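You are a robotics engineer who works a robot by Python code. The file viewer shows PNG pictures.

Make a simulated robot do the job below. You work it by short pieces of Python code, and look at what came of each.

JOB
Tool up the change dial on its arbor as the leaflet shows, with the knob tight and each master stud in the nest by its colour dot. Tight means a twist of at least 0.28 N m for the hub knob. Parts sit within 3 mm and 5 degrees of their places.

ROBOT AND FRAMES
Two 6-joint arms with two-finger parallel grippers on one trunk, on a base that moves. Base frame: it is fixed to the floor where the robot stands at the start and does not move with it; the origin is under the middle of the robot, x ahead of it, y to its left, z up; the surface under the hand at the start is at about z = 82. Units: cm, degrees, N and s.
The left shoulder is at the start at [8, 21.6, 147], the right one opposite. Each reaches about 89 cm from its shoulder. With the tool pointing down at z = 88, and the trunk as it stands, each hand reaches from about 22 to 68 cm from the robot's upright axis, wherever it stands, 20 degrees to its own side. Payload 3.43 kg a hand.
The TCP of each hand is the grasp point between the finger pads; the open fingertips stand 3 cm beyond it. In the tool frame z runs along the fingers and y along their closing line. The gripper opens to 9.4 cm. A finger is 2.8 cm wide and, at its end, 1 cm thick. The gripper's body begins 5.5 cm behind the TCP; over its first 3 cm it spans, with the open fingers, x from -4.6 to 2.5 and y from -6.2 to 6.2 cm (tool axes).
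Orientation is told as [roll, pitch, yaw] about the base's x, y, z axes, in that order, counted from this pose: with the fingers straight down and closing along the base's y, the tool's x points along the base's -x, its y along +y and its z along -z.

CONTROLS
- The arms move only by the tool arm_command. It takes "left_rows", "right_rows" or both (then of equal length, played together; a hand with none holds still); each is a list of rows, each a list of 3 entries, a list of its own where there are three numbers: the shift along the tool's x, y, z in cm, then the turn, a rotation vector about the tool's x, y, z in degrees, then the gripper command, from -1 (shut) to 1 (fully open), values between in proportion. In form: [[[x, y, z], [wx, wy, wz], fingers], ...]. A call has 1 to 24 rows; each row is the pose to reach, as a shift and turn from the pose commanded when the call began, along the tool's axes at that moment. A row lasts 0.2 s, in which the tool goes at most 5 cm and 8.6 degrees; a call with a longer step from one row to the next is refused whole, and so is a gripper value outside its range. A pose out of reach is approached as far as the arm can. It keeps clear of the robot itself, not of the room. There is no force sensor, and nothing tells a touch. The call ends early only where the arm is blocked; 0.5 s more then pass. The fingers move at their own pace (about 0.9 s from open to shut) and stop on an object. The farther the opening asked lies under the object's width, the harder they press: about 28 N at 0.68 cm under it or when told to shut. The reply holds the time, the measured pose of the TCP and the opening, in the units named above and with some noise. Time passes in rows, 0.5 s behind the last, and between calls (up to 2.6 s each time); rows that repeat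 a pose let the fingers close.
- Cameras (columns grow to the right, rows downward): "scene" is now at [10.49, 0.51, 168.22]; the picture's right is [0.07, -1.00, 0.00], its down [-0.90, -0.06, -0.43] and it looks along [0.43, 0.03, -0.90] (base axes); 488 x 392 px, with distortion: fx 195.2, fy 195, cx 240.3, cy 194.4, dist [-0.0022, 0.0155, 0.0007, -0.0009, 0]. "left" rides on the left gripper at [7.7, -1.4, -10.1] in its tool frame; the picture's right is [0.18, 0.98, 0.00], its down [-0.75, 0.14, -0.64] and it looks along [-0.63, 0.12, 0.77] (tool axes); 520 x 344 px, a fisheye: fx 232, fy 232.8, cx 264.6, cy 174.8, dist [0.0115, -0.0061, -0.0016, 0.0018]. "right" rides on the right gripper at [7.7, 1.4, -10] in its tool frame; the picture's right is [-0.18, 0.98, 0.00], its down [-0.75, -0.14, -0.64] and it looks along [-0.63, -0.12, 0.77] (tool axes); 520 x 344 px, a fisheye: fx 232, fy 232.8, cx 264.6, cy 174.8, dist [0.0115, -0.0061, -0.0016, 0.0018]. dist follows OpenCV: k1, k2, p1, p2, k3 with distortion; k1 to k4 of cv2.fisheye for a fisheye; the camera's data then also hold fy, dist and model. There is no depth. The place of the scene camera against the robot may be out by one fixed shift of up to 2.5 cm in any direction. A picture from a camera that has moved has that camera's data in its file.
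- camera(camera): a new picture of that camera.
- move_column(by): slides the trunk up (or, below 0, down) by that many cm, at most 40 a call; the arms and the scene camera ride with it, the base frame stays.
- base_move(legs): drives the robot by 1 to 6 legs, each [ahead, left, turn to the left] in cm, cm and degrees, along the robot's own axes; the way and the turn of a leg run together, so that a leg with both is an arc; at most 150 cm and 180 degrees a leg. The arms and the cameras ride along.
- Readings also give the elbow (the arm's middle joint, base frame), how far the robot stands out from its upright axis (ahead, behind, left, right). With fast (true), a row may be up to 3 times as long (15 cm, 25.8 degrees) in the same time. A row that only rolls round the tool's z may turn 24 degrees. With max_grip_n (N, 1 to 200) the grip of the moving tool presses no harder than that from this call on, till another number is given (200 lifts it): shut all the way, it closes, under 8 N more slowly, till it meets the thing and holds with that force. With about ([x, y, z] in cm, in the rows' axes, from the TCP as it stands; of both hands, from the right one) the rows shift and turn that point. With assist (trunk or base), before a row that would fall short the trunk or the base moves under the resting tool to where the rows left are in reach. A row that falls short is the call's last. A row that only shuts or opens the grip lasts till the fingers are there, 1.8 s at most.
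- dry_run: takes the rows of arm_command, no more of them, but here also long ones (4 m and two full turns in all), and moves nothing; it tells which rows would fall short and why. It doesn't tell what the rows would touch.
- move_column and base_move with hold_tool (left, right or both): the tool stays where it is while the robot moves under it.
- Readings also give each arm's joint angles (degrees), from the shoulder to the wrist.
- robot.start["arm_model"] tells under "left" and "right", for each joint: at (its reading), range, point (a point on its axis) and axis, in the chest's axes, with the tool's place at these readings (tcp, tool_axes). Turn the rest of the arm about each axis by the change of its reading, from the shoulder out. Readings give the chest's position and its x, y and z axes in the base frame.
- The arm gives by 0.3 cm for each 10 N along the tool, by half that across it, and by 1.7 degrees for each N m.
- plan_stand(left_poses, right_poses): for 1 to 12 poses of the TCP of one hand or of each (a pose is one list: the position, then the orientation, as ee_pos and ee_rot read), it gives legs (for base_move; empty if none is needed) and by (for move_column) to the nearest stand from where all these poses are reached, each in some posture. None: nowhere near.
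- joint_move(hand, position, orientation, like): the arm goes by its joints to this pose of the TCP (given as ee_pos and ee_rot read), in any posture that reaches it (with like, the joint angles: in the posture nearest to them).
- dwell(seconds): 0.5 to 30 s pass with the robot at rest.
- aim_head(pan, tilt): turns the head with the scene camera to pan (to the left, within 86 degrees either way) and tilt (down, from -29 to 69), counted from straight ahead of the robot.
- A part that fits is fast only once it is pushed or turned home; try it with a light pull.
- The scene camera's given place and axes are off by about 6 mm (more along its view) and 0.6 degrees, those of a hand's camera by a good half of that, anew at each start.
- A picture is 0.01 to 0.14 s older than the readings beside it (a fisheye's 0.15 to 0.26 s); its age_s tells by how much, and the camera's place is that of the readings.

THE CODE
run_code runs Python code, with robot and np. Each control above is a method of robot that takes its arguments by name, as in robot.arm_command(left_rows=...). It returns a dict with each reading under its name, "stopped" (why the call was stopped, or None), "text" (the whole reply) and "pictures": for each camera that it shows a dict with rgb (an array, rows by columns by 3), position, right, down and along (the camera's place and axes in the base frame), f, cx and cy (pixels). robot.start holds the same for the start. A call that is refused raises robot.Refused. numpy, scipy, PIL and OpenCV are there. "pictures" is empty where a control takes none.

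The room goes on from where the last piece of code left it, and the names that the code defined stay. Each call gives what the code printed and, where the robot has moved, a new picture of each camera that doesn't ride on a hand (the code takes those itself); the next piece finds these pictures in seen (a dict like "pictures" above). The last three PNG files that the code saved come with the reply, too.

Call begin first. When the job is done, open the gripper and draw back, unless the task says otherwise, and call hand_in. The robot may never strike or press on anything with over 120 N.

Request:
begin()

```text
The code runs in /workdir/runs/start0.
time: 0.0
left_ee_pos: [39.79, 41.94, 99.85]
left_ee_rot: [0.1, -0.1, 0.1]
left_opening: 9.4
left_joint angles: [32.7, 5.3, 0.0, 108.2, 0.1, -113.5, -32.6]
left_elbow: [13.94, 25.39, 111.17]
right_ee_pos: [62.37, 2.67, 111.18]
right_ee_rot: [0.1, -0.1, 0.0]
right_opening: 9.39
right_joint angles: [-24.0, 45.4, 0.0, 64.9, 0.0, -110.4, 24.0]
right_elbow: [34.19, -9.91, 124.3]
trunk travel left (down, up): [-80.1, 3.9]
robot x, y, heading: [0.07, -0.16, -0.1]
stands out: [67.4, 33.2, 48.1, 30.8]
chest position: [0.03, 0.04, 146.94]
chest axes: [[1.0, 0.0, -0.0002], [0.0, 1.0, -0.0001], [0.0002, 0.0001, 1.0]]
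head pan, tilt: [3.8, 64.5]
at 0 s; pictures: scene
```

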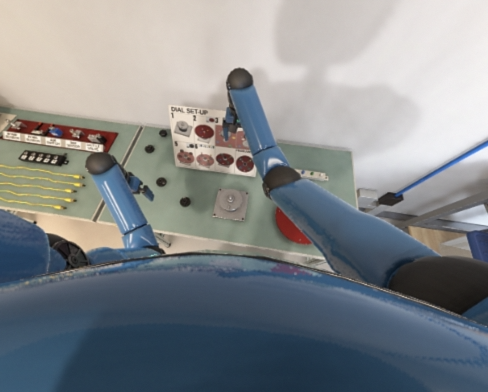

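```python
from PIL import Image
import cv2, json
print(robot.start.keys())
print(json.dumps(robot.start['arm_model'],default=lambda o:o.tolist()))
def save(p,name,s=2):
    im=Image.fromarray(p['rgb']); im=im.resize((im.width*s,im.height*s),Image.LANCZOS); im.save(name)
for c in ['scene','left','right']:
    r=robot.camera(camera=c); p=r['pictures'][c]; save(p,c+'.png')
    print({k:v for k,v in p.items() if k!='rgb'})
print(r.keys())
```

```text
dict_keys(['stopped', 'text', 'time', 'left_ee_pos', 'left_ee_rot', 'left_opening', 'left_joint angles', 'left_elbow', 'right_ee_pos', 'right_ee_rot', 'right_opening', 'right_joint angles', 'right_elbow', 'trunk travel left (down, up)', 'robot x, y, heading', 'stands out', 'chest position', 'chest axes', 'head pan, tilt', 'pictures', 'arm_model'])
{"left": {"at": [32.72, 5.32, 0.0, 108.22, 0.05, -113.48, -32.63], "range": [[-107.0, 107.0], [-66.0, 124.0], [0.0, 0.0], [2.0, 147.0], [-164.0, 164.0], [-115.0, 115.0], [-172.0, 172.0]], "point": [[7.96, 21.55, 10.21], [7.96, 21.55, 0.02], [8.81, 22.09, -10.8], [13.9, 25.36, -35.72], [22.98, 31.19, -35.05], [39.64, 41.89, -26.42], [39.65, 41.89, -33.42]], "axis": [[-0.0002, -0.0001, 1.0], [0.5405, -0.8414, 0.0001], [0.0, 0.0, 0.0], [0.5405, -0.8414, 0.0001], [-0.7713, -0.4955, -0.3996], [0.5402, -0.8416, 0.0009], [-0.0015, 0.0001, 1.0]], "slides": [false, false, false, false, false, false, false], "tcp": [39.67, 41.89, -46.92], "tool_axes": [[-1.0, -0.0012, -0.0015], [-0.0012, 1.0, -0.0001], [0.0015, -0.0001, -1.0]]}, "right": {"at": [-24.04, 45.44, 0.0, 64.95, 0.0, -110.39, 24.04], "range": [[-107.0, 107.0], [-66.0, 124.0], [0.0, 0.0], [2.0, 147.0], [-164.0, 164.0], [-115.0, 115.0], [-172.0, 172.0]], "point": [[7.96, -21.58, 10.21], [7.96, -21.58, 0.02], [15.04, -18.42, -7.61], [33.92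, -10.0, -22.77], [43.8, -5.59, -22.69], [62.28, 2.65, -15.17], [62.29, 2.65, -22.17]], "axis": [[0.0002, 0.0001, -1.0], [0.4074, -0.9133, 0.0], [0.0, 0.0, 0.0], [0.4074, -0.9133, 0.0], [0.856, 0.3818, 0.3486], [0.4074, -0.9133, 0.0001], [0.0002, 0.0, -1.0]], "slides": [false, false, false, false, false, false, false], "tcp": [62.29, 2.66, -35.67], "tool_axes": [[-1.0, 0.0, -0.0002], [0.0, 1.0, 0.0], [0.0002, 0.0, -1.0]]}}
{'position': array([ 10.49,   0.51, 168.22]), 'right': array([ 6.580e-02, -9.978e-01,  1.000e-04]), 'down': array([-0.9007, -0.0594, -0.4304]), 'along': array([ 0.4295,  0.0282, -0.9026]), 'f': 195.2, 'cx': 240.3, 'cy': 194.4, 'fy': 195.0, 'dist': array([-0.0022,  0.0155,  0.0007, -0.0009,  0.    ]), 'model': 'radial', 'age_s': 0.041}
{'position': array([ 31.92,  40.32, 110.03]), 'right': array([-1.856e-01,  9.826e-01,  6.000e-04]), 'down': array([0.7521, 0.1416, 0.6437]), 'along': array([ 0.6325,  0.1199, -0.7653]), 'f': 232.0, 'cx': 264.6, 'cy': 174.8, 'fy': 232.8, 'dist': array([ 0.0115, -0.0061, -0.0016,  0.0018]), 'model': 'fisheye', 'age_s': 0.176}
{'position': array([ 54.68,   4.18, 121.26]), 'right': array([ 1.841e-01,  9.829e-01, -3.000e-04]), 'down': array([ 0.7541, -0.1411,  0.6415]), 'along': array([ 0.6305, -0.1183, -0.7672]), 'f': 232.0, 'cx': 264.6, 'cy': 174.8, 'fy': 232.8, 'dist': array([ 0.0115, -0.0061, -0.0016,  0.0018]), 'model': 'fisheye', 'age_s': 0.2}
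dict_keys(['stopped', 'text', 'taken', 'pictures'])
at 0 s; pictures: scene.png, left.png, right.png
```

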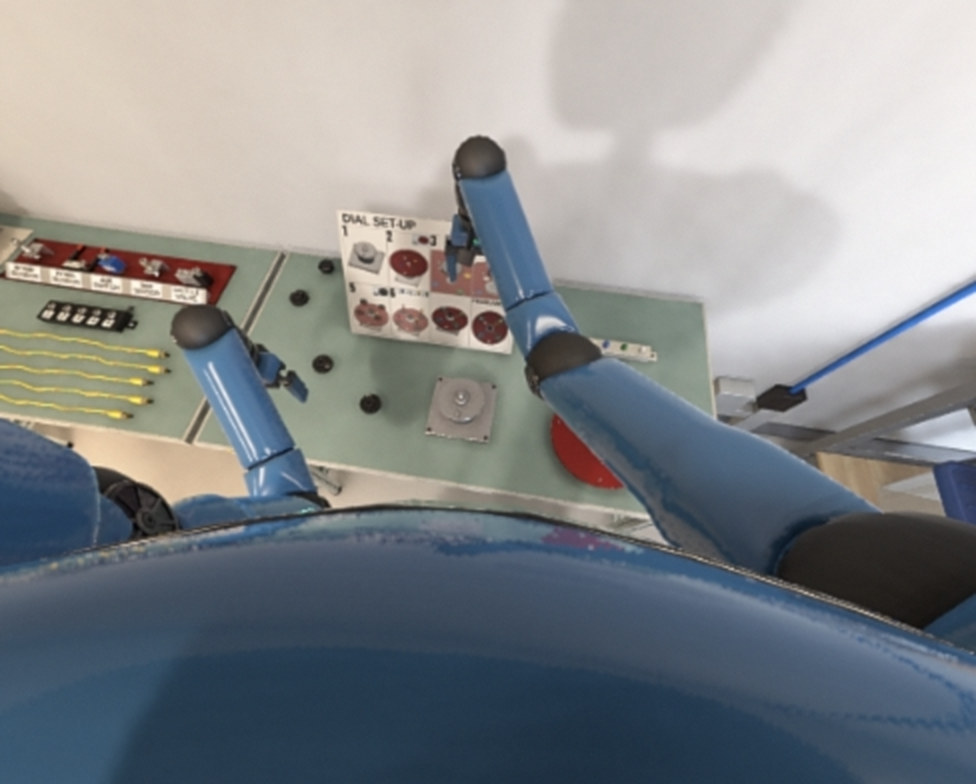

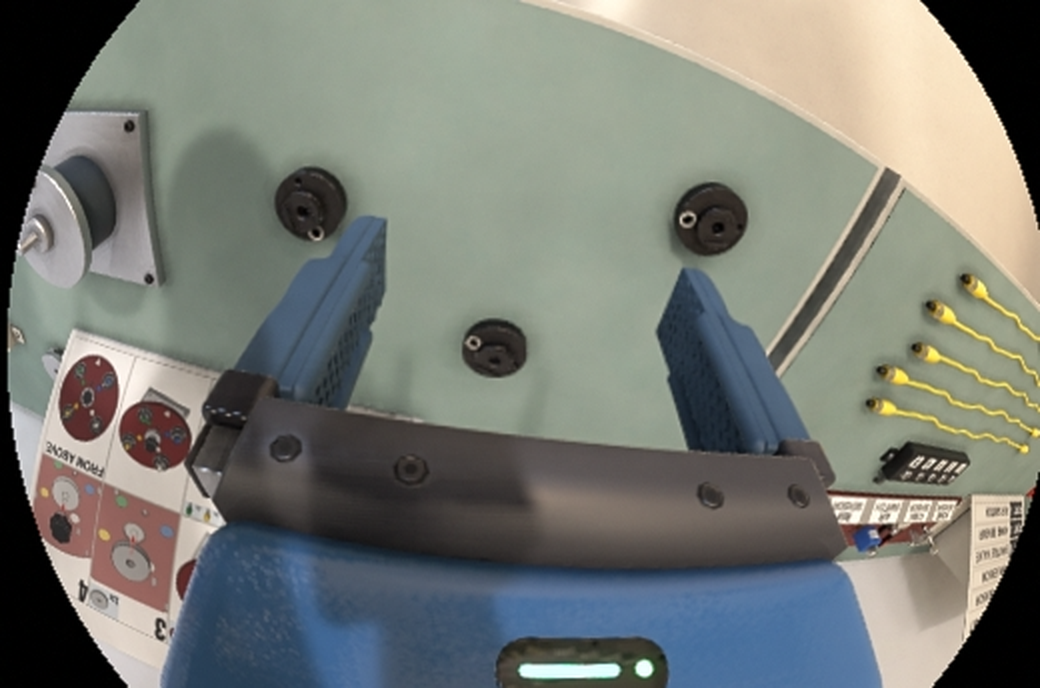

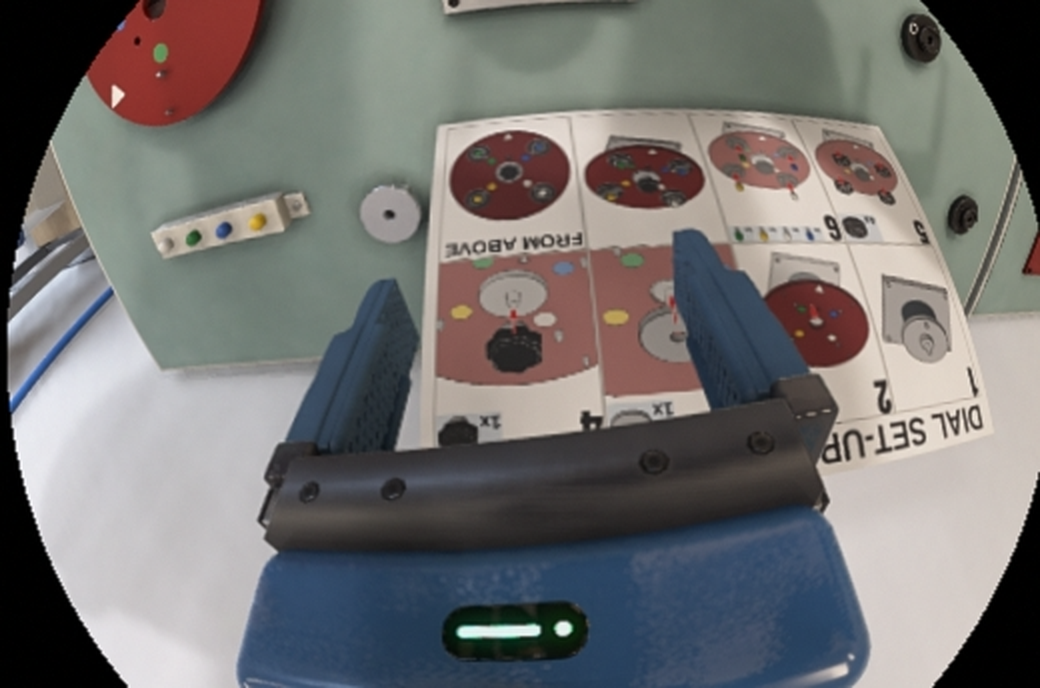

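```python
from scipy.spatial.transform import Rotation as Rot
np.set_printoptions(precision=2,suppress=True,linewidth=160)
R0=np.diag([-1.,1,-1])
def rpy2R(rpy): return Rot.from_euler('xyz',rpy,degrees=True).as_matrix()@R0
def R2rpy(R): return Rot.from_matrix(R@R0.T).as_euler('xyz',degrees=True)
S=dict(robot.start)
G={'left':1.0,'right':1.0}
def upd(r):
    for k,v in r.items():
        if k not in('pictures','text'): S[k]=v
    if r.get('stopped'): print('STOPPED:',r['stopped'])
    return r
def pose(h): return np.array(S[h+'_ee_pos'],float), rpy2R(S[h+'_ee_rot'])
def st(h=None):
    for hh in ([h] if h else ['left','right']):
        print(hh,np.array(S[hh+'_ee_pos']),np.array(S[hh+'_ee_rot']),'open',S[hh+'_opening'],'q',S[hh+'_joint angles'],'t',S['time'])
def proj(p,X):
    X=np.atleast_2d(np.array(X,float)); d=X-p['position']
    c=np.stack([d@p['right'],d@p['down'],d@p['along']],1)
    K=p['dist']
    if p['model']=='fisheye':
        r=np.hypot(c[:,0],c[:,1]); th=np.arctan2(r,c[:,2]); t2=th*th
        td=th*(1+K[0]*t2+K[1]*t2**2+K[2]*t2**3+K[3]*t2**4)
        s=td/np.maximum(r,1e-9)
        return np.stack([p['f']*c[:,0]*s+p['cx'],p['fy']*c[:,1]*s+p['cy']],1)
    x=c[:,0]/c[:,2];y=c[:,1]/c[:,2];r2=x*x+y*y
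    k=1+K[0]*r2+K[1]*r2**2+K[4]*r2**3
    xd=x*k+2*K[2]*x*y+K[3]*(r2+2*x*x); yd=y*k+K[2]*(r2+2*y*y)+2*K[3]*x*y
    return np.stack([p['f']*xd+p['cx'],p['fy']*yd+p['cy']],1)
def ray(p,uv):
    uv=np.array(uv,float).reshape(-1,2)
    Km=np.array([[p['f'],0,p['cx']],[0,p['fy'],p['cy']],[0,0,1]])
    if p['model']=='fisheye':
        x=(uv[:,0]-p['cx'])/p['f'];y=(uv[:,1]-p['cy'])/p['fy'];td=np.hypot(x,y);th=td.copy();K=p['dist']
        for i in range(20):
            t2=th*th; th=td/(1+K[0]*t2+K[1]*t2**2+K[2]*t2**3+K[3]*t2**4)
        s=np.sin(th)/np.maximum(td,1e-9); c=np.stack([x*s,y*s,np.cos(th)],1)
    else:
        n=cv2.undistortPoints(uv.reshape(-1,1,2),Km,np.array(p['dist'])).reshape(-1,2); c=np.c_[n,np.ones(len(n))]
    d=c[:,:1]*p['right']+c[:,1:2]*p['down']+c[:,2:]*p['along']
    return d/np.linalg.norm(d,axis=1,keepdims=True)
def onz(p,uv,z):
    d=ray(p,uv); t=(z-p['position'][2])/d[:,2]; return p['position']+d*t[:,None]
def tri(obs):
    A=np.zeros((3,3));b=np.zeros(3)
    for p,uv in obs:
        d=ray(p,uv)[0];M=np.eye(3)-np.outer(d,d);A+=M;b+=M@p['position']
    X=np.linalg.solve(A,b)
    return X,[np.round(proj(p,X)[0]-np.array(uv),1) for p,uv in obs]
def cam(c):
    return robot.camera(camera=c)['pictures'][c]
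def sample(p,X,shape):
    uv=proj(p,X).astype(np.float32).reshape(shape[0],shape[1],2)
    return cv2.remap(p['rgb'],uv[...,0],uv[...,1],cv2.INTER_CUBIC)
def ortho(p,c,z,half,ppc=40,grid=1,name=None):
    # top view: up = +x, left = +y
    n=int(2*half*ppc); a=(np.arange(n)+.5)/ppc-half
    X=np.stack(np.broadcast_arrays(c[0]-a[:,None],c[1]-a[None,:],np.full((n,n),z)),-1).reshape(-1,3)
    im=sample(p,X,(n,n)).copy()
    if grid:
        for v in np.arange(np.ceil((c[0]-half)/grid)*grid,c[0]+half,grid):
            r=int((c[0]+half-v)*ppc); cv2.line(im,(0,r),(10,r),(255,255,0),1); cv2.putText(im,'%g'%round(v,2),(12,r+4),0,0.4,(255,255,0),1)
        for v in np.arange(np.ceil((c[1]-half)/grid)*grid,c[1]+half,grid):
            r=int((c[1]+half-v)*ppc); cv2.line(im,(r,0),(r,10),(255,255,0),1); cv2.putText(im,'%g'%round(v,2),(r-8,22),0,0.4,(255,255,0),1)
    if name: Image.fromarray(im).save(name)
    return im
def view(p,target,fov=40,n=900,name=None,up=(0,0,1),m=None):
    # virtual pinhole view toward a point
    a=np.array(target,float)-p['position'];a/=np.linalg.norm(a)
    r=np.cross(a,up);r/=np.linalg.norm(r);d=np.cross(a,r)
    m=m or n
    f=n/2/np.tan(np.radians(fov/2));u=(np.arange(n)-(n-1)/2)/f;v=(np.arange(m)-(m-1)/2)/f
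    X=(p['position']+a+u[None,:,None]*r+v[:,None,None]*d).reshape(-1,3)
    im=sample(p,X,(m,n))
    if name: Image.fromarray(im).save(name)
    return dict(rgb=im,position=p['position'],right=r,down=d,along=a,f=f,fy=f,cx=(n-1)/2,cy=(m-1)/2,dist=np.zeros(5),model='radial')
ps=cam('scene');pl=cam('left');pr=cam('right')
for n,uv in dict(arbor=(231,204),k1=(185.5,202),n1=(161,182),n2=(150,149),n3=(163,133),dial=(298,225),rack=(312,175),lbl=(175,166),lbr=(255,176),ft=(220,243)).items():
    print(n,onz(ps,uv,82))
print(onz(pl,[(155,102),(355,109),(247,174)],83))
print(onz(pr,[(195,107),(82,122),(129,111),(461,19),(481,107),(219,63),(440,63)],82))
ortho(ps,(55,10),82,45,11,5,'a.png')
```

```text
arbor [[46.15  7.31 82.  ]]
k1 [[45.75 29.19 82.  ]]
n1 [[55.82 43.55 82.  ]]
n2 [[75.9  54.54 82.  ]]
n3 [[87.71 50.13 82.  ]]
dial [[ 37.83 -24.04  82.  ]]
rack [[ 65.   -32.87  82.  ]]
lbl [[65.79 38.53 82.  ]]
lbr [[62.45 -3.63 82.  ]]
ft [[27.42 10.5  82.  ]]
[[44.67 28.07 83.  ]
 [41.03 54.12 83.  ]
 [54.6  41.9  83.  ]]
[[ 68.47 -11.58  82.  ]
 [ 63.77 -40.17  82.  ]
 [ 65.42 -25.75  82.  ]
 [ 55.62  42.43  82.  ]
 [ 75.62  53.56  82.  ]
 [ 61.55  -4.91  82.  ]
 [ 65.29  37.15  82.  ]]
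at 0 s; pictures: a.png
```

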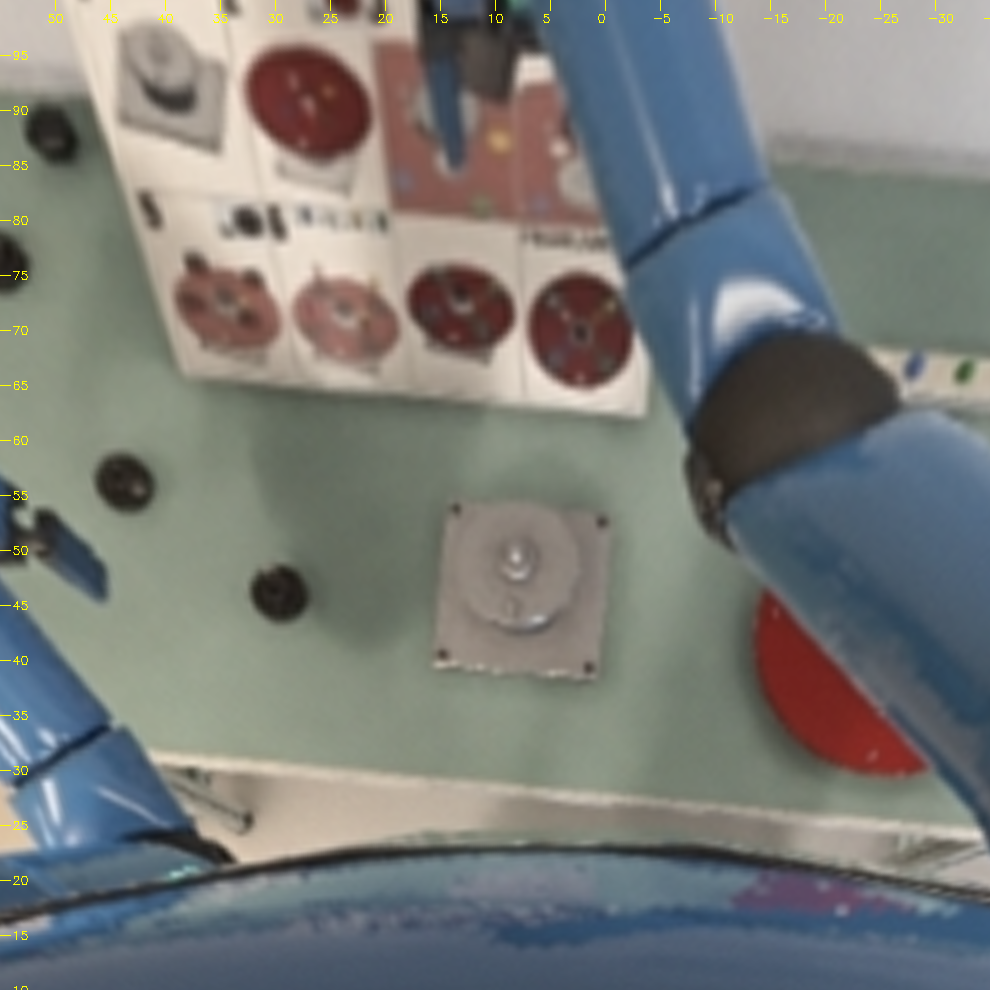

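```python
CMD={h:pose(h) for h in ['left','right']}
def rows_for(h,wps,step=3.0,astep=7.0,hold=0):
    p0,Rr=CMD[h]; rows=[]; pa,Ra=p0,Rr; g=G[h]
    for w in wps:
        pb=np.array(w[0],float) if w[0] is not None else pa; Rb=w[1] if len(w)>1 and w[1] is not None else Ra
        if len(w)>2 and w[2] is not None: g=w[2]
        rv=Rot.from_matrix(Ra.T@Rb).as_rotvec(); ang=np.degrees(np.linalg.norm(rv))
        n=int(max(1,np.ceil(np.linalg.norm(pb-pa)/step-1e-6),np.ceil(ang/astep-1e-6)))
        for i in range(1,n+1):
            s=i/n; rows.append((pa+(pb-pa)*s,Ra@Rot.from_rotvec(rv*s).as_matrix(),g))
        pa,Ra=pb,Rb
    rows+= [rows[-1]]*hold
    return rows
def rel(h,rows):
    p0,Rr=CMD[h]
    return [[[float(x) for x in Rr.T@(p-p0)],[float(x) for x in Rot.from_matrix(Rr.T@R).as_rotvec(degrees=True)],float(g)] for p,R,g in rows]
def play(h,rows,quiet=False,**kw):
    r=None
    while rows:
        n=min(24,len(rows))
        # keep the turn of one call under 170 deg
        for i in range(n):
            if np.degrees(Rot.from_matrix(CMD[h][1].T@rows[i][1]).magnitude())>165: n=i;break
        ch,rows=rows[:n],rows[n:]
        r=upd(robot.arm_command(**{h+'_rows':rel(h,ch)},**kw))
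        G[h]=ch[-1][2]
        if r.get('stopped') or 'short' in r['text']:
            print(r['text']); CMD[h]=pose(h); return r
        CMD[h]=(ch[-1][0],ch[-1][1])
    if not quiet:
        p,R=pose(h); print(h,'at',p,np.array(S[h+'_ee_rot']),'err',p-CMD[h][0],'rerr',Rot.from_matrix(R@CMD[h][1].T).as_rotvec(degrees=True),'open',S[h+'_opening'],'q',S[h+'_joint angles'],'t',S['time'])
    return r
def mv(h,pos=None,R=None,g=None,step=3.0,astep=7.0,hold=0,quiet=False,**kw):
    if R is not None and np.array(R).shape==(3,): R=rpy2R(R)
    return play(h,rows_for(h,[(pos,R,g)],step,astep,hold),quiet,**kw)
def dry(h,wps):
    wps=[(w[0],rpy2R(w[1]) if np.array(w[1]).shape==(3,) else w[1]) for w in wps]
    rows=[(np.array(w[0],float),w[1],G[h]) for w in wps]
    r=robot.dry_run(**{h+'_rows':rel(h,rows)}); print(r['text'])
dry('right',[((55,3,113),(0,-15,0))])
r=mv('right',(55,3,113),(0,-15,0)); print(r['text']); print(r['pictures'].keys())
p=cam('right'); save(p,'right.png')
```

```text
every row is in reach
right at [ 54.96   2.84 113.16] [ -0.3 -14.8   0. ] err [-0.04 -0.16  0.16] rerr [-0.29  0.2  -0.08] open 9.39 q [-30.4, 28.7, 0.0, 97.9, -8.4, -113.6, 26.1] t 1.1
time: 1.1
left_ee_pos: [39.8, 41.95, 99.83]
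left_ee_rot: [0.1, 0.0, 0.1]
left_opening: 9.4
left_joint angles: [32.7, 5.4, 0.0, 108.1, 0.1, -113.4, -32.6]
left_elbow: [13.94, 25.39, 111.17]
right_ee_pos: [54.96, 2.84, 113.16]
right_ee_rot: [-0.3, -14.8, 0.0]
right_opening: 9.39
right_joint angles: [-30.4, 28.7, 0.0, 97.9, -8.4, -113.6, 26.1]
right_elbow: [25.66, -11.18, 116.59]
right joints allow a turn about the tool's z of: [140.0, -190.0]
trunk travel left (down, up): [-80.1, 3.9]
robot x, y, heading: [0.07, -0.16, -0.1]
stands out: [57.9, 33.2, 48.1, 31.1]
chest position: [0.0, 0.04, 146.94]
chest axes: [[1.0, 0.0, -0.0001], [0.0, 1.0, 0.0], [0.0001, 0.0, 1.0]]
head pan, tilt: [3.8, 64.5]
dict_keys([])
at 1 s; pictures: scene, right.png
```

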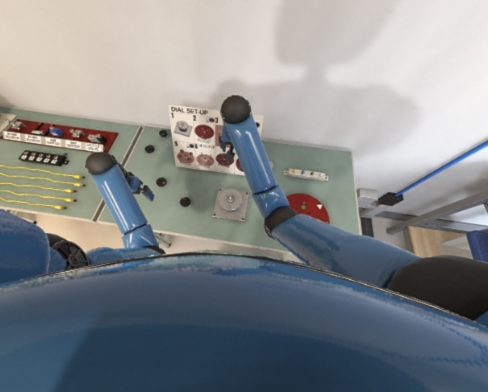

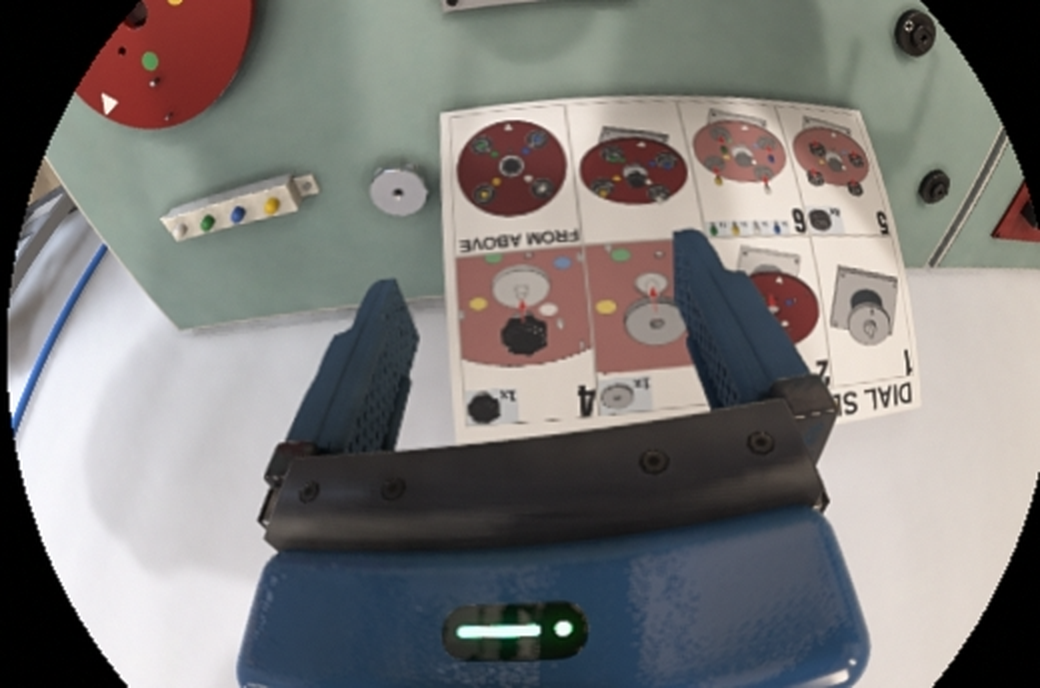

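```python
pr2=p
print(tri([(pr,(219,63)),(pr2,(220.5,56.5)),(ps,(255,176))]))
print(tri([(pr,(497,218)),(pr2,(460,205)),(ps,(168.5,105))]))
print(tri([(pr,(440,63)),(pr2,(431,55)),(ps,(175,166))]))
ps2=seen['scene']
print(tri([(pr2,(228,221)),(ps2,(263,115))]))
print(tri([(pr,(195,107)),(pr2,(199,96))]))
print(tri([(pr,(461,19)),(pr2,(457.5,17)),(pl,(247,174)),(ps,(161,182))]))
```

```text
(array([60.67, -3.96, 85.  ]), [array([ 1. , -2.5]), array([1.9, 1.6]), array([ 1., -0.])])
(array([ 81.24,  36.56, 107.68]), [array([-0.1, -0.4]), array([ 1.4, -1.6]), array([ 0.6, -0.9])])
(array([66.05, 38.65, 80.66]), [array([1.1, 1.8]), array([0.8, 0.5]), array([0.7, 1. ])])
(array([ 78.06,  -5.86, 106.  ]), [array([6.7, 4.2]), array([2. , 2.2])])
(array([ 67.94, -11.02,  83.52]), [array([-0.3,  0.1]), array([ 0.2, -0.1])])
(array([55.59, 42.48, 82.14]), [array([ 0.6, -0. ]), array([ 1.2, -0.3]), array([3.1, 1.8]), array([1.9, 0.4])])
at 1 s; pictures: none, as the robot has not moved
```

```python
BL=np.array([66,38.6,82]);BR=np.array([62.2,-3.9,82]);TL=np.array([81.2,36.8,107.5])
def leaf(p,u0,u1,v0,v1,ppc=45):
    ex=(BR-BL);W=np.linalg.norm(ex);ex/=W;ey=TL-BL;ey-=ex*(ey@ex);H=np.linalg.norm(ey);ey/=H
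    u=np.arange(u0,u1,1/ppc);v=np.arange(v1,v0,-1/ppc)
    X=(BL+u[None,:,None]*ex+v[:,None,None]*ey).reshape(-1,3)
    return sample(p,X,(len(v),len(u)))
LP=[]
mv('right',(61,3,109),(0,-15,0)); LP.append(cam('right'))
mv('right',(63,18,109),(0,-15,0)); LP.append(cam('right'))
mv('right',(64,29,109),(0,-15,0)); LP.append(cam('right'))
Image.fromarray(leaf(LP[0],19,44,-1,31,35)).save('a.png')
Image.fromarray(leaf(LP[1],8,33,-1,31,35)).save('b.png')
Image.fromarray(leaf(LP[2],-1,24,-1,31,35)).save('c.png')
```

```text
right at [ 61.04   2.97 109.03] [ -0.3 -14.6   0.1] err [ 0.04 -0.03  0.03] rerr [-0.29  0.4   0.02] open 9.39 q [-27.3, 34.0, 0.0, 80.5, -7.1, -101.5, 25.0] t 2.4
right at [ 62.89  17.81 109.02] [ -0.5 -14.7   0. ] err [-0.11 -0.19  0.02] rerr [-0.48  0.3  -0.13] open 9.39 q [-38.5, 54.1, 0.0, 42.9, -9.4, -85.6, 38.3] t 4.2
time: 5.3
left_ee_pos: [39.78, 41.91, 99.86]
left_ee_rot: [0.1, 0.0, 0.1]
left_opening: 9.4
left_joint angles: [32.7, 5.4, 0.0, 108.5, 0.0, -113.8, -32.6]
left_elbow: [14.01, 25.23, 110.95]
right_ee_pos: [63.22, 21.48, 109.02]
right_ee_rot: [-0.4, -14.7, 0.1]
right_opening: 9.39
right_joint angles: [-40.9, 69.5, 0.0, 11.5, -10.4, -70.2, 43.5]
right_elbow: [34.64, 1.54, 137.63]
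right hand out of reach, approached as far as the arm can: row 2 (row 2: the arm is stretched; short by 1.9 cm and 0.0 degrees)
right joints allow a turn about the tool's z of: [130.0, -210.0]
trunk travel left (down, up): [-80.1, 3.9]
robot x, y, heading: [0.07, -0.17, -0.1]
stands out: [66.1, 33.2, 48.1, 31.4]
chest position: [-0.1, 0.03, 146.83]
chest axes: [[1.0, -0.0001, -0.0002], [0.0001, 1.0, 0.0001], [0.0002, -0.0001, 1.0]]
head pan, tilt: [3.8, 64.5]
at 5 s; pictures: scene, a.png, b.png, c.png
```

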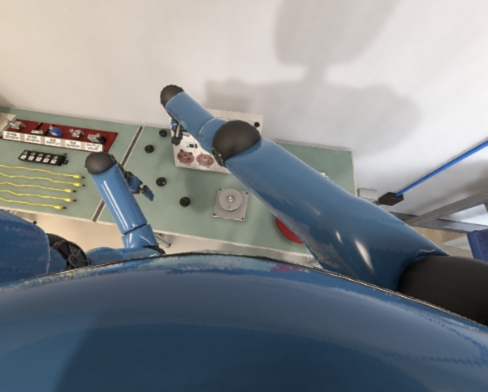

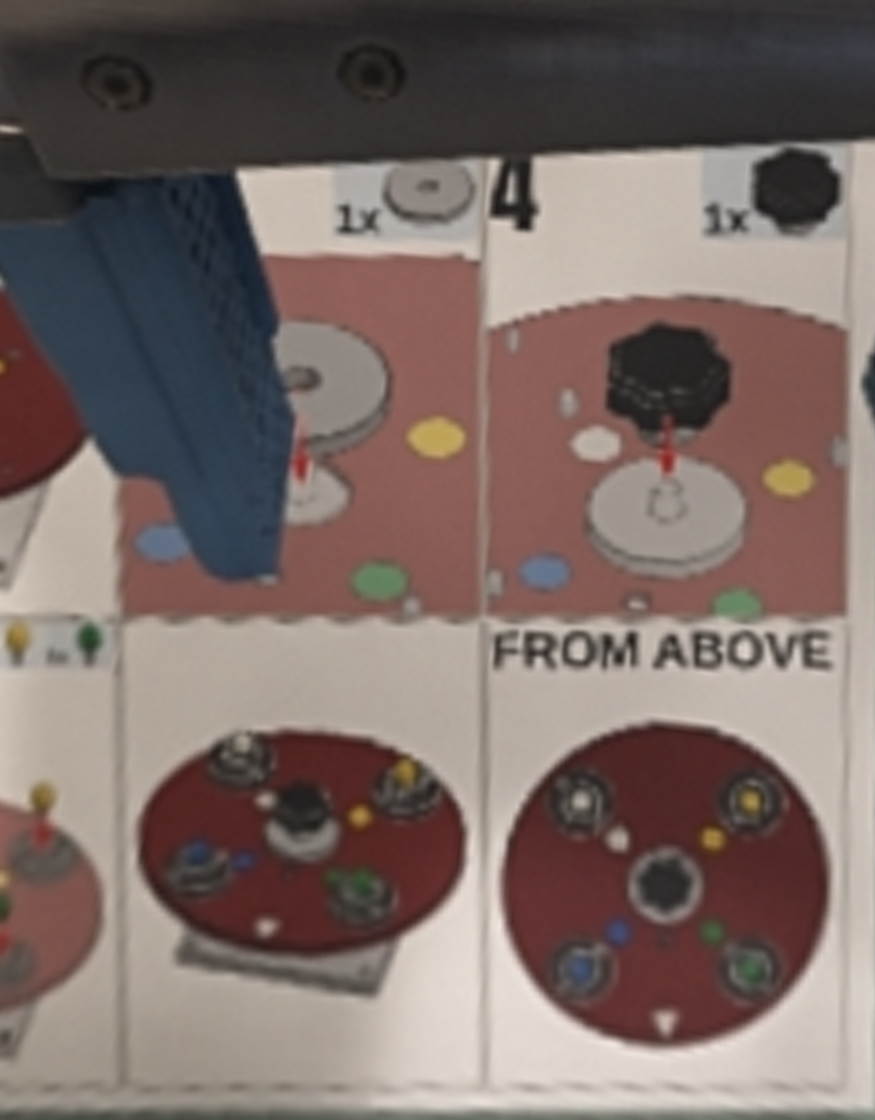

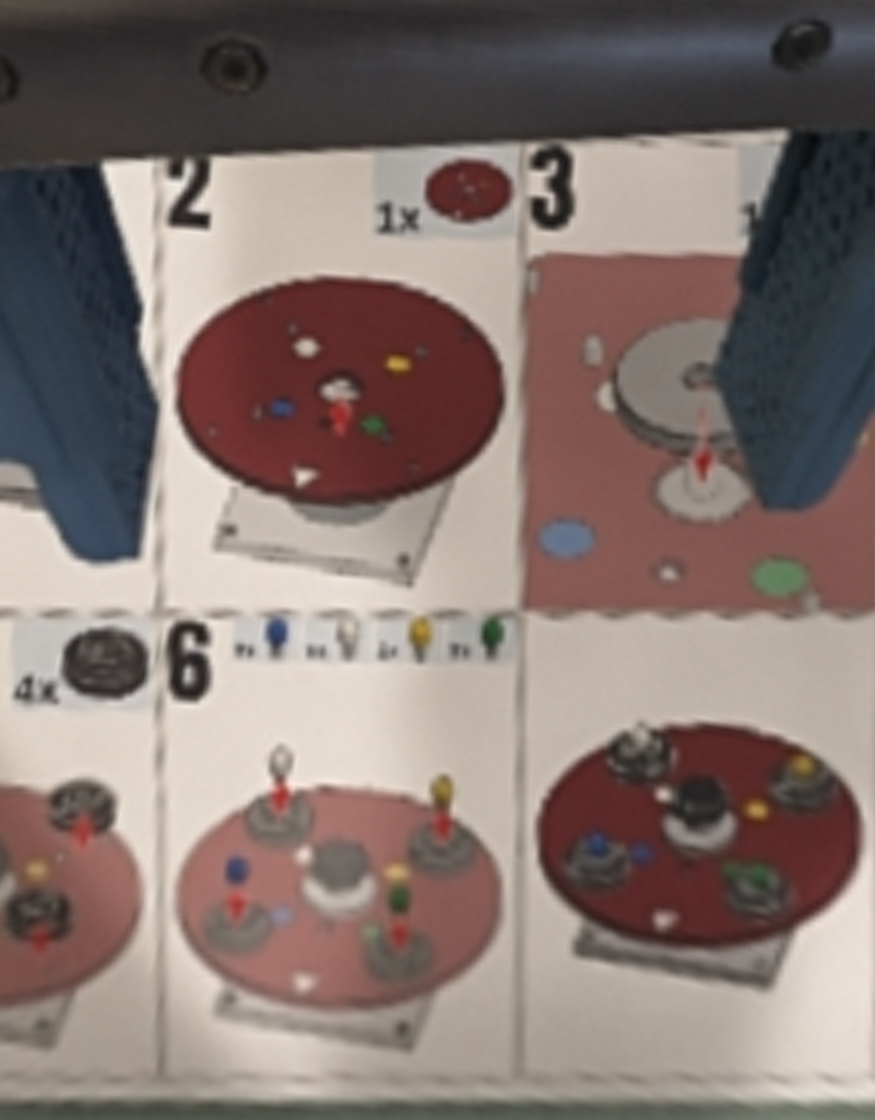

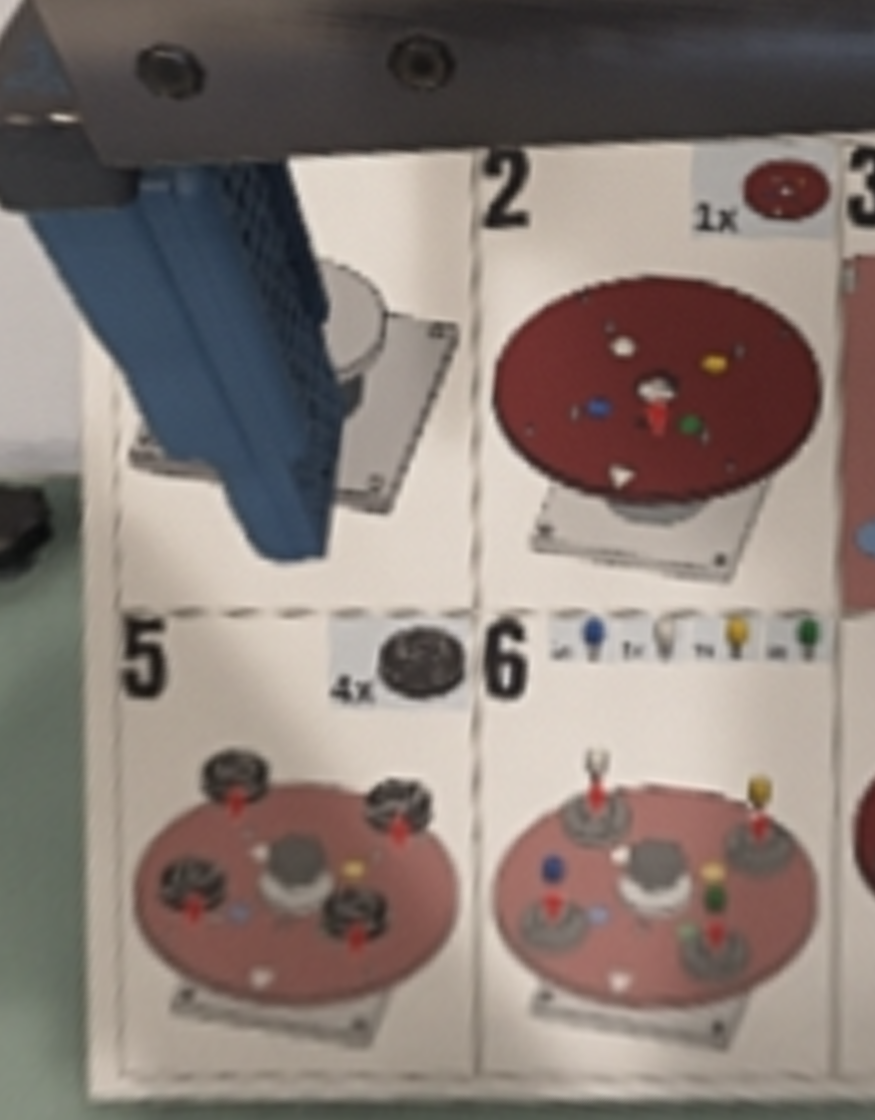

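```python
PICS=[]
def shot(h,name=None,s=2):
    p=cam(h); p['h']=h; p['tcp'],p['R']=pose(h); p['id']=len(PICS); PICS.append(p)
    if name: save(p,name,s)
    return p
mv('right',(52,8,108),(0,-10,0))
mv('right',(46,7,100),(0,0,0)); shot('right','a.png')
mv('right',(46,-20,100),(0,-5,0))
mv('right',(43,-24,96),(0,0,0)); shot('right','b.png')
mv('right',(60,-18,96),(0,0,0)); shot('right','c.png')
```

```text
right at [ 51.93   8.32 107.96] [  0.4 -10.1  -0.3] err [-0.07  0.32 -0.04] rerr [ 0.39 -0.1  -0.23] open 9.39 q [-36.3, 27.9, 0.0, 90.1, -6.1, -109.4, 34.1] t 7.6
right at [45.85  7.1  99.78] [0.6 0.  0. ] err [-0.15  0.1  -0.22] rerr [ 0.6  0.  -0. ] open 9.39 q [-37.0, 20.3, 0.0, 87.7, 0.4, -107.6, 37.1] t 8.8
right at [ 46.04 -19.76  99.93] [ 0.5 -5.1 -0.2] err [ 0.04  0.24 -0.07] rerr [ 0.5  -0.1  -0.16] open 9.39 q [-2.6, 3.2, 0.0, 110.8, 0.2, -108.8, 2.9] t 11.1
right at [ 43.09 -23.86  95.84] [ 0.3 -0.4 -0.2] err [ 0.09  0.14 -0.16] rerr [ 0.3 -0.4 -0.2] open 9.39 q [3.9, -0.3, 0.0, 107.4, 0.4, -106.8, -3.6] t 12.2
right at [ 59.89 -17.8   95.68] [ 0.2 -0.3 -0.2] err [-0.11  0.2  -0.32] rerr [ 0.2 -0.3 -0.2] open 9.39 q [-4.1, 27.4, 0.0, 69.2, 0.2, -96.3, 4.3] t 14.1
at 14 s; pictures: scene, a.png, b.png, c.png
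```

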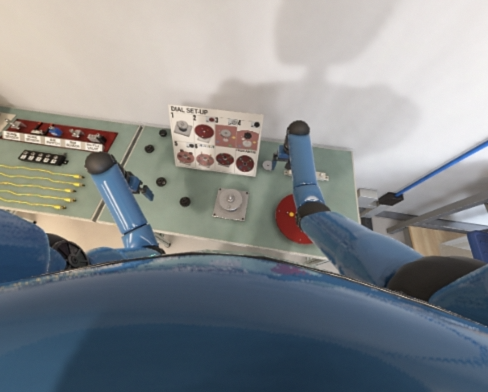

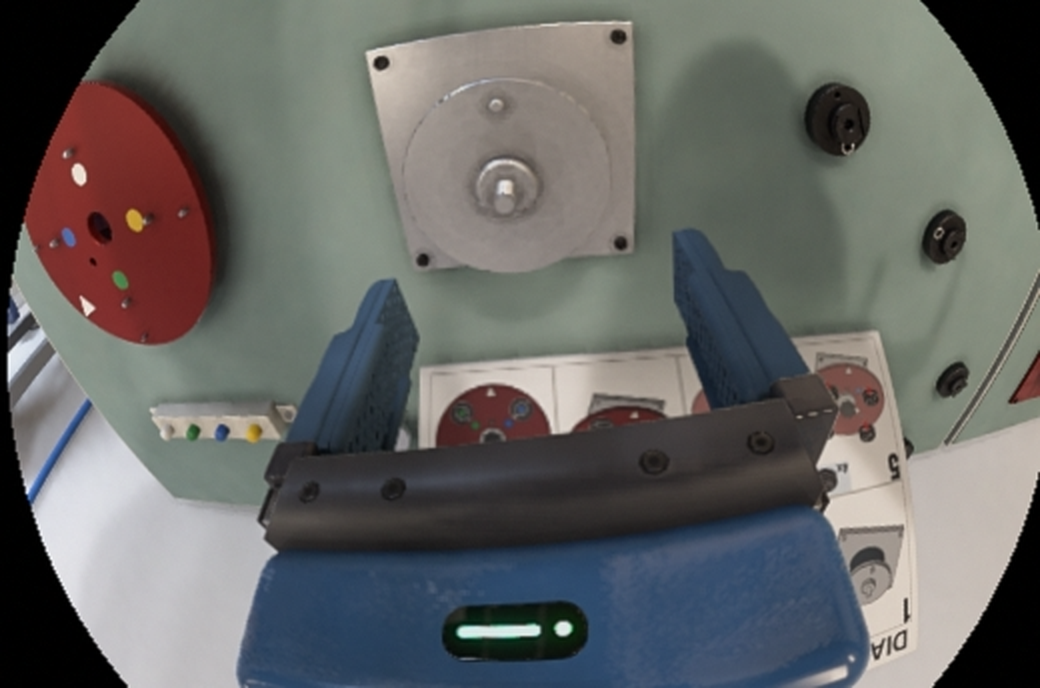

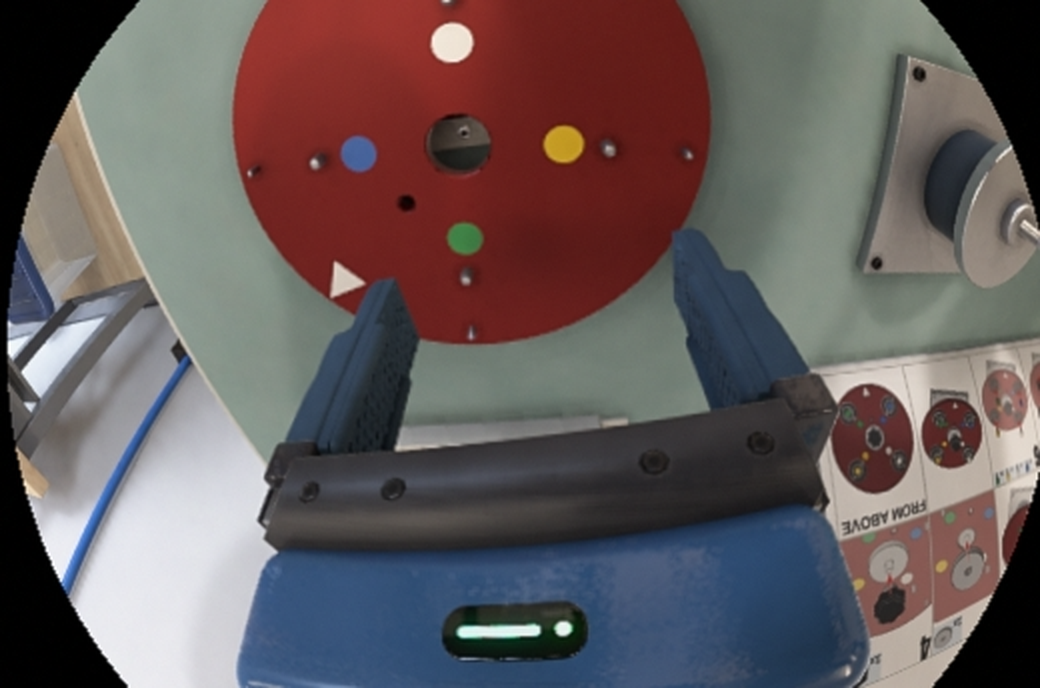

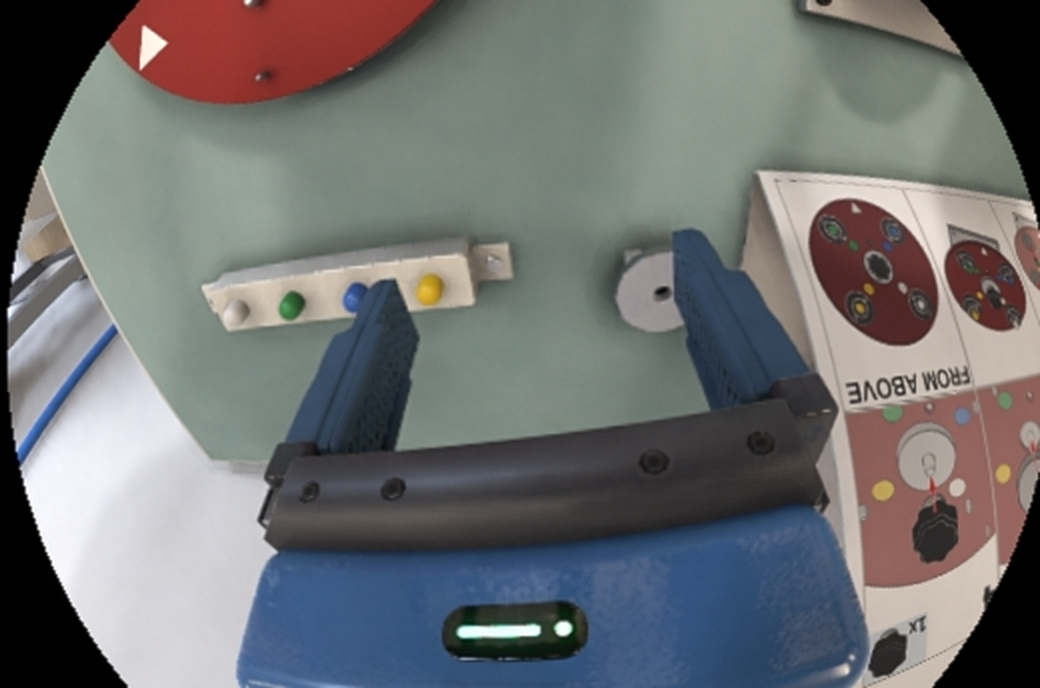

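```python
import time; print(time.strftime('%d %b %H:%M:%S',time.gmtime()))
def dwell(s=0.5): return upd(robot.dwell(seconds=s))
def shot(h,name=None,s=2,wait=0.7):
    if wait: dwell(wait)
    p=cam(h); p['h']=h; p['tcp'],p['R']=pose(h); p['id']=len(PICS); PICS.append(p)
    if name: save(p,name,s)
    return p
for i in range(5):
    dwell(0.5); print(S['right_ee_pos'],S['right_ee_rot'],cam('right')['position'])
print(CMD['right'][0])
ids=[]
for pos,rp in [((46,-26,100),(0,0,0)),((43,-22,99),(0,0,45)),((42,-24,99),(0,0,90)),((40,-26,99),(0,0,135)),((44,-28,99),(0,0,-45)),((40,-26,99),(0,0,-90)),((38,-24,98),(0,-20,0))]:
    if rp[2]==-45: mv('right',None,(0,0,45),astep=15,quiet=True)
    mv('right',pos,rp,astep=8); ids.append(shot('right')['id'])
print(ids)
def sheet(ims,name,cols=3):
    h=max(i.shape[0] for i in ims);w=max(i.shape[1] for i in ims);rows=(len(ims)+cols-1)//cols
    o=np.zeros((h*rows,w*cols,3),np.uint8)
    for k,i in enumerate(ims): o[k//cols*h:k//cols*h+i.shape[0],k%cols*w:k%cols*w+i.shape[1]]=i
    Image.fromarray(o).save(name)
sheet([PICS[i]['rgb'] for i in ids],'a.png')
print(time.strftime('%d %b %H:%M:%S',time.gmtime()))
```

```text
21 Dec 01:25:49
[59.91, -17.79, 95.63] [0.3, -0.3, -0.2] [ 52.25 -16.27 105.74]
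[59.89, -17.81, 95.66] [0.3, -0.4, -0.2] [ 52.23 -16.28 105.76]
[59.88, -17.81, 95.66] [0.3, -0.4, -0.2] [ 52.22 -16.29 105.76]
[59.88, -17.81, 95.66] [0.3, -0.4, -0.2] [ 52.22 -16.28 105.76]
[59.88, -17.81, 95.66] [0.3, -0.4, -0.2] [ 52.22 -16.28 105.75]
[ 60. -18.  96.]
right at [ 45.92 -25.87  99.49] [ 0.3 -0.4 -0.1] err [-0.08  0.13 -0.51] rerr [ 0.3 -0.4 -0.1] open 9.39 q [6.6, 5.9, 0.0, 107.2, 0.4, -112.8, -6.3] t 18.4
right at [ 43.12 -21.73  98.66] [ 0.  -0.1 44.9] err [ 0.12  0.27 -0.34] rerr [ 0.07 -0.07 -0.1 ] open 9.39 q [0.4, 0.8, 0.0, 111.4, 0.1, -112.1, -45.4] t 20.7
right at [ 41.95 -23.89  98.69] [ 0.1 -0.5 90.3] err [-0.05  0.11 -0.31] rerr [0.5 0.1 0.3] open 9.39 q [4.1, -0.6, 0.0, 113.1, 0.5, -112.6, -94.2] t 23.0
right at [ 40.01 -25.91  98.67] [ -0.5  -0.1 134.9] err [ 0.01  0.09 -0.33] rerr [ 0.42 -0.28 -0.1 ] open 9.39 q [7.9, -3.4, 0.0, 116.2, 0.4, -112.6, -142.7] t 25.2
right at [ 44.16 -27.7   98.54] [  0.2  -0.1 -44.9] err [ 0.16  0.3  -0.46] rerr [ 0.07 -0.21  0.1 ] open 9.39 q [9.8, 3.1, 0.0, 108.7, 0.1, -111.5, 35.2] t 30.1
right at [ 40.03 -25.9   98.47] [  0.2   0.  -90. ] err [ 0.03  0.1  -0.53] rerr [-0.  -0.2  0. ] open 9.39 q [7.7, -3.5, 0.0, 116.0, 0.1, -112.2, 82.4] t 32.4
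right at [ 37.95 -23.65  97.75] [  0.3 -20.3  -0.3] err [-0.05  0.35 -0.25] rerr [ 0.28 -0.3  -0.2 ] open 9.39 q [5.8, -19.2, 0.0, 126.0, 2.3, -86.6, -5.4] t 35.9
[3, 4, 5, 6, 7, 8, 9]
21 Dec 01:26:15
at 37 s; pictures: scene, a.png
```

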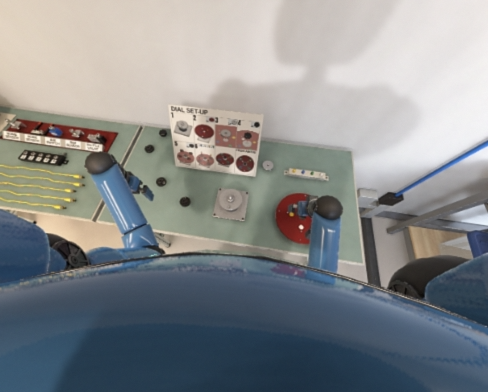

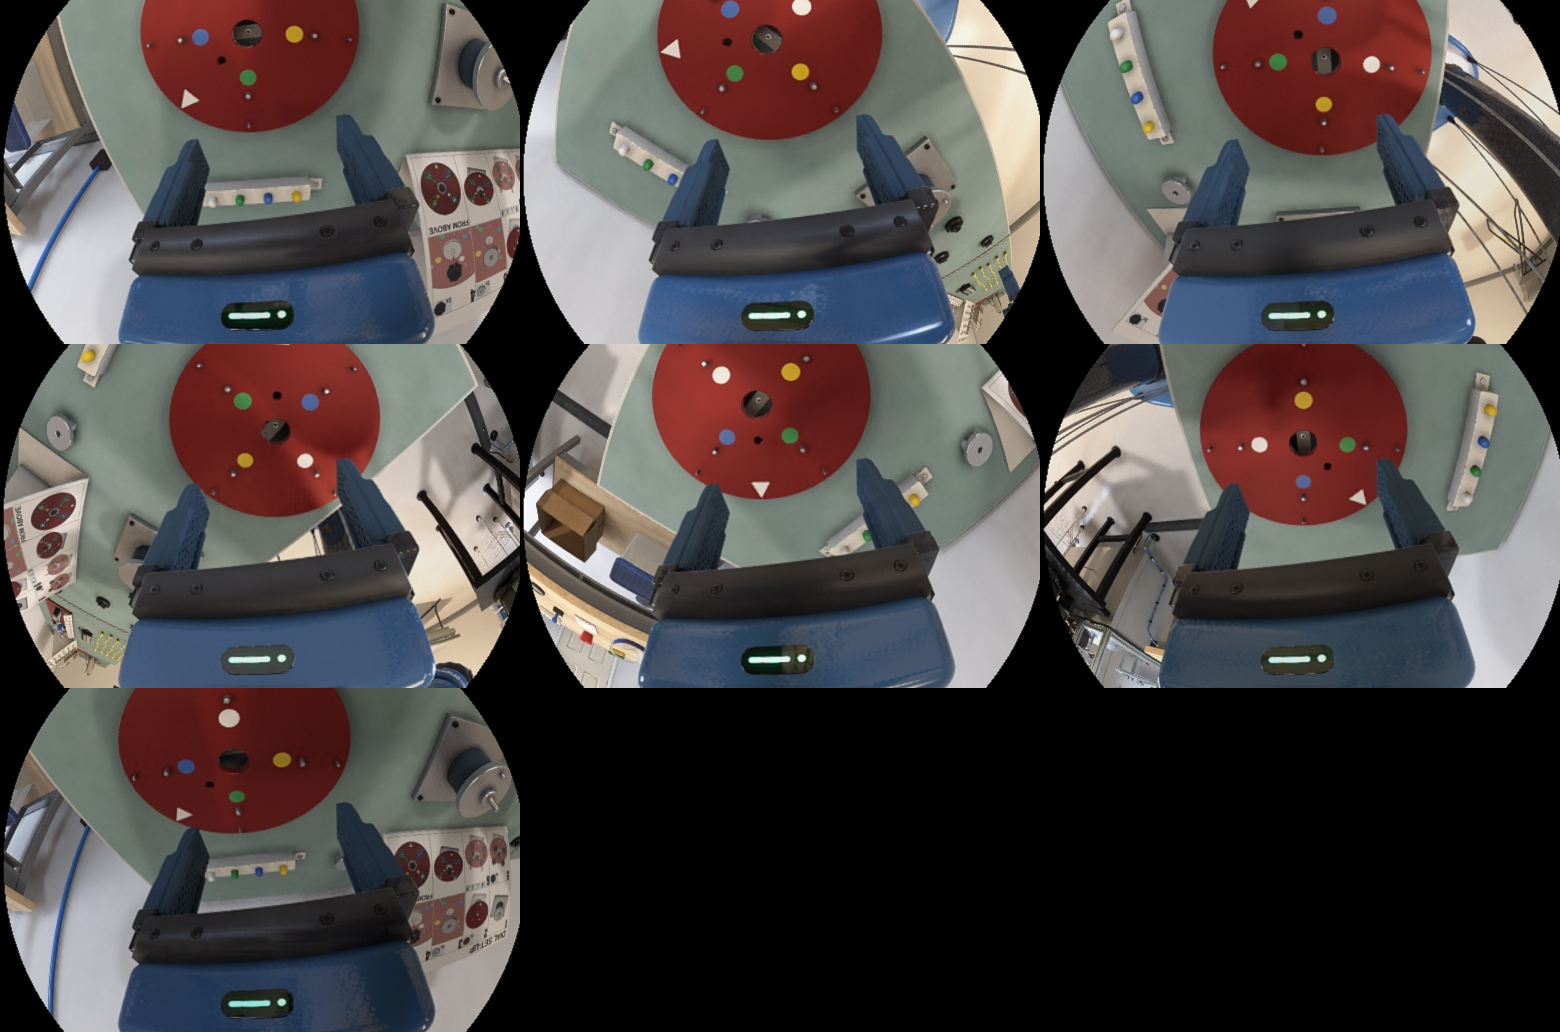

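```python
from scipy.optimize import least_squares
from scipy import ndimage as ndi
print(tri([(PICS[3],(294,34)),(PICS[8],(263.5,56)),(PICS[6],(245,116))]))
print(tri([(PICS[3],(200,37)),(PICS[8],(263.5,137.5)),(PICS[6],(310,58))]))
print(tri([(PICS[3],(248,77)),(PICS[8],(307.5,100.5)),(PICS[6],(242.5,57))]))
print(tri([(PICS[9],(229,30)),(PICS[8],(219,100.5)),(PICS[6],(305,117))]))
```

```text
(array([ 40.66, -22.1 ,  86.65]), [array([-2.3, -2.7]), array([-0.7,  0.8]), array([-4.1,  0.1])])
(array([ 39.02, -30.88,  86.66]), [array([-2.5, -2.2]), array([-0.5,  0.8]), array([-4.7, -0.5])])
(array([ 44.21, -27.29,  86.66]), [array([-2.5, -2.2]), array([-0.9,  0.5]), array([-4.6,  0.2])])
(array([ 35.08, -25.66,  86.09]), [array([-2.6,  1.1]), array([-2.7, -0.6]), array([-2.2, -0.8])])
at 37 s; pictures: none, as the robot has not moved
```

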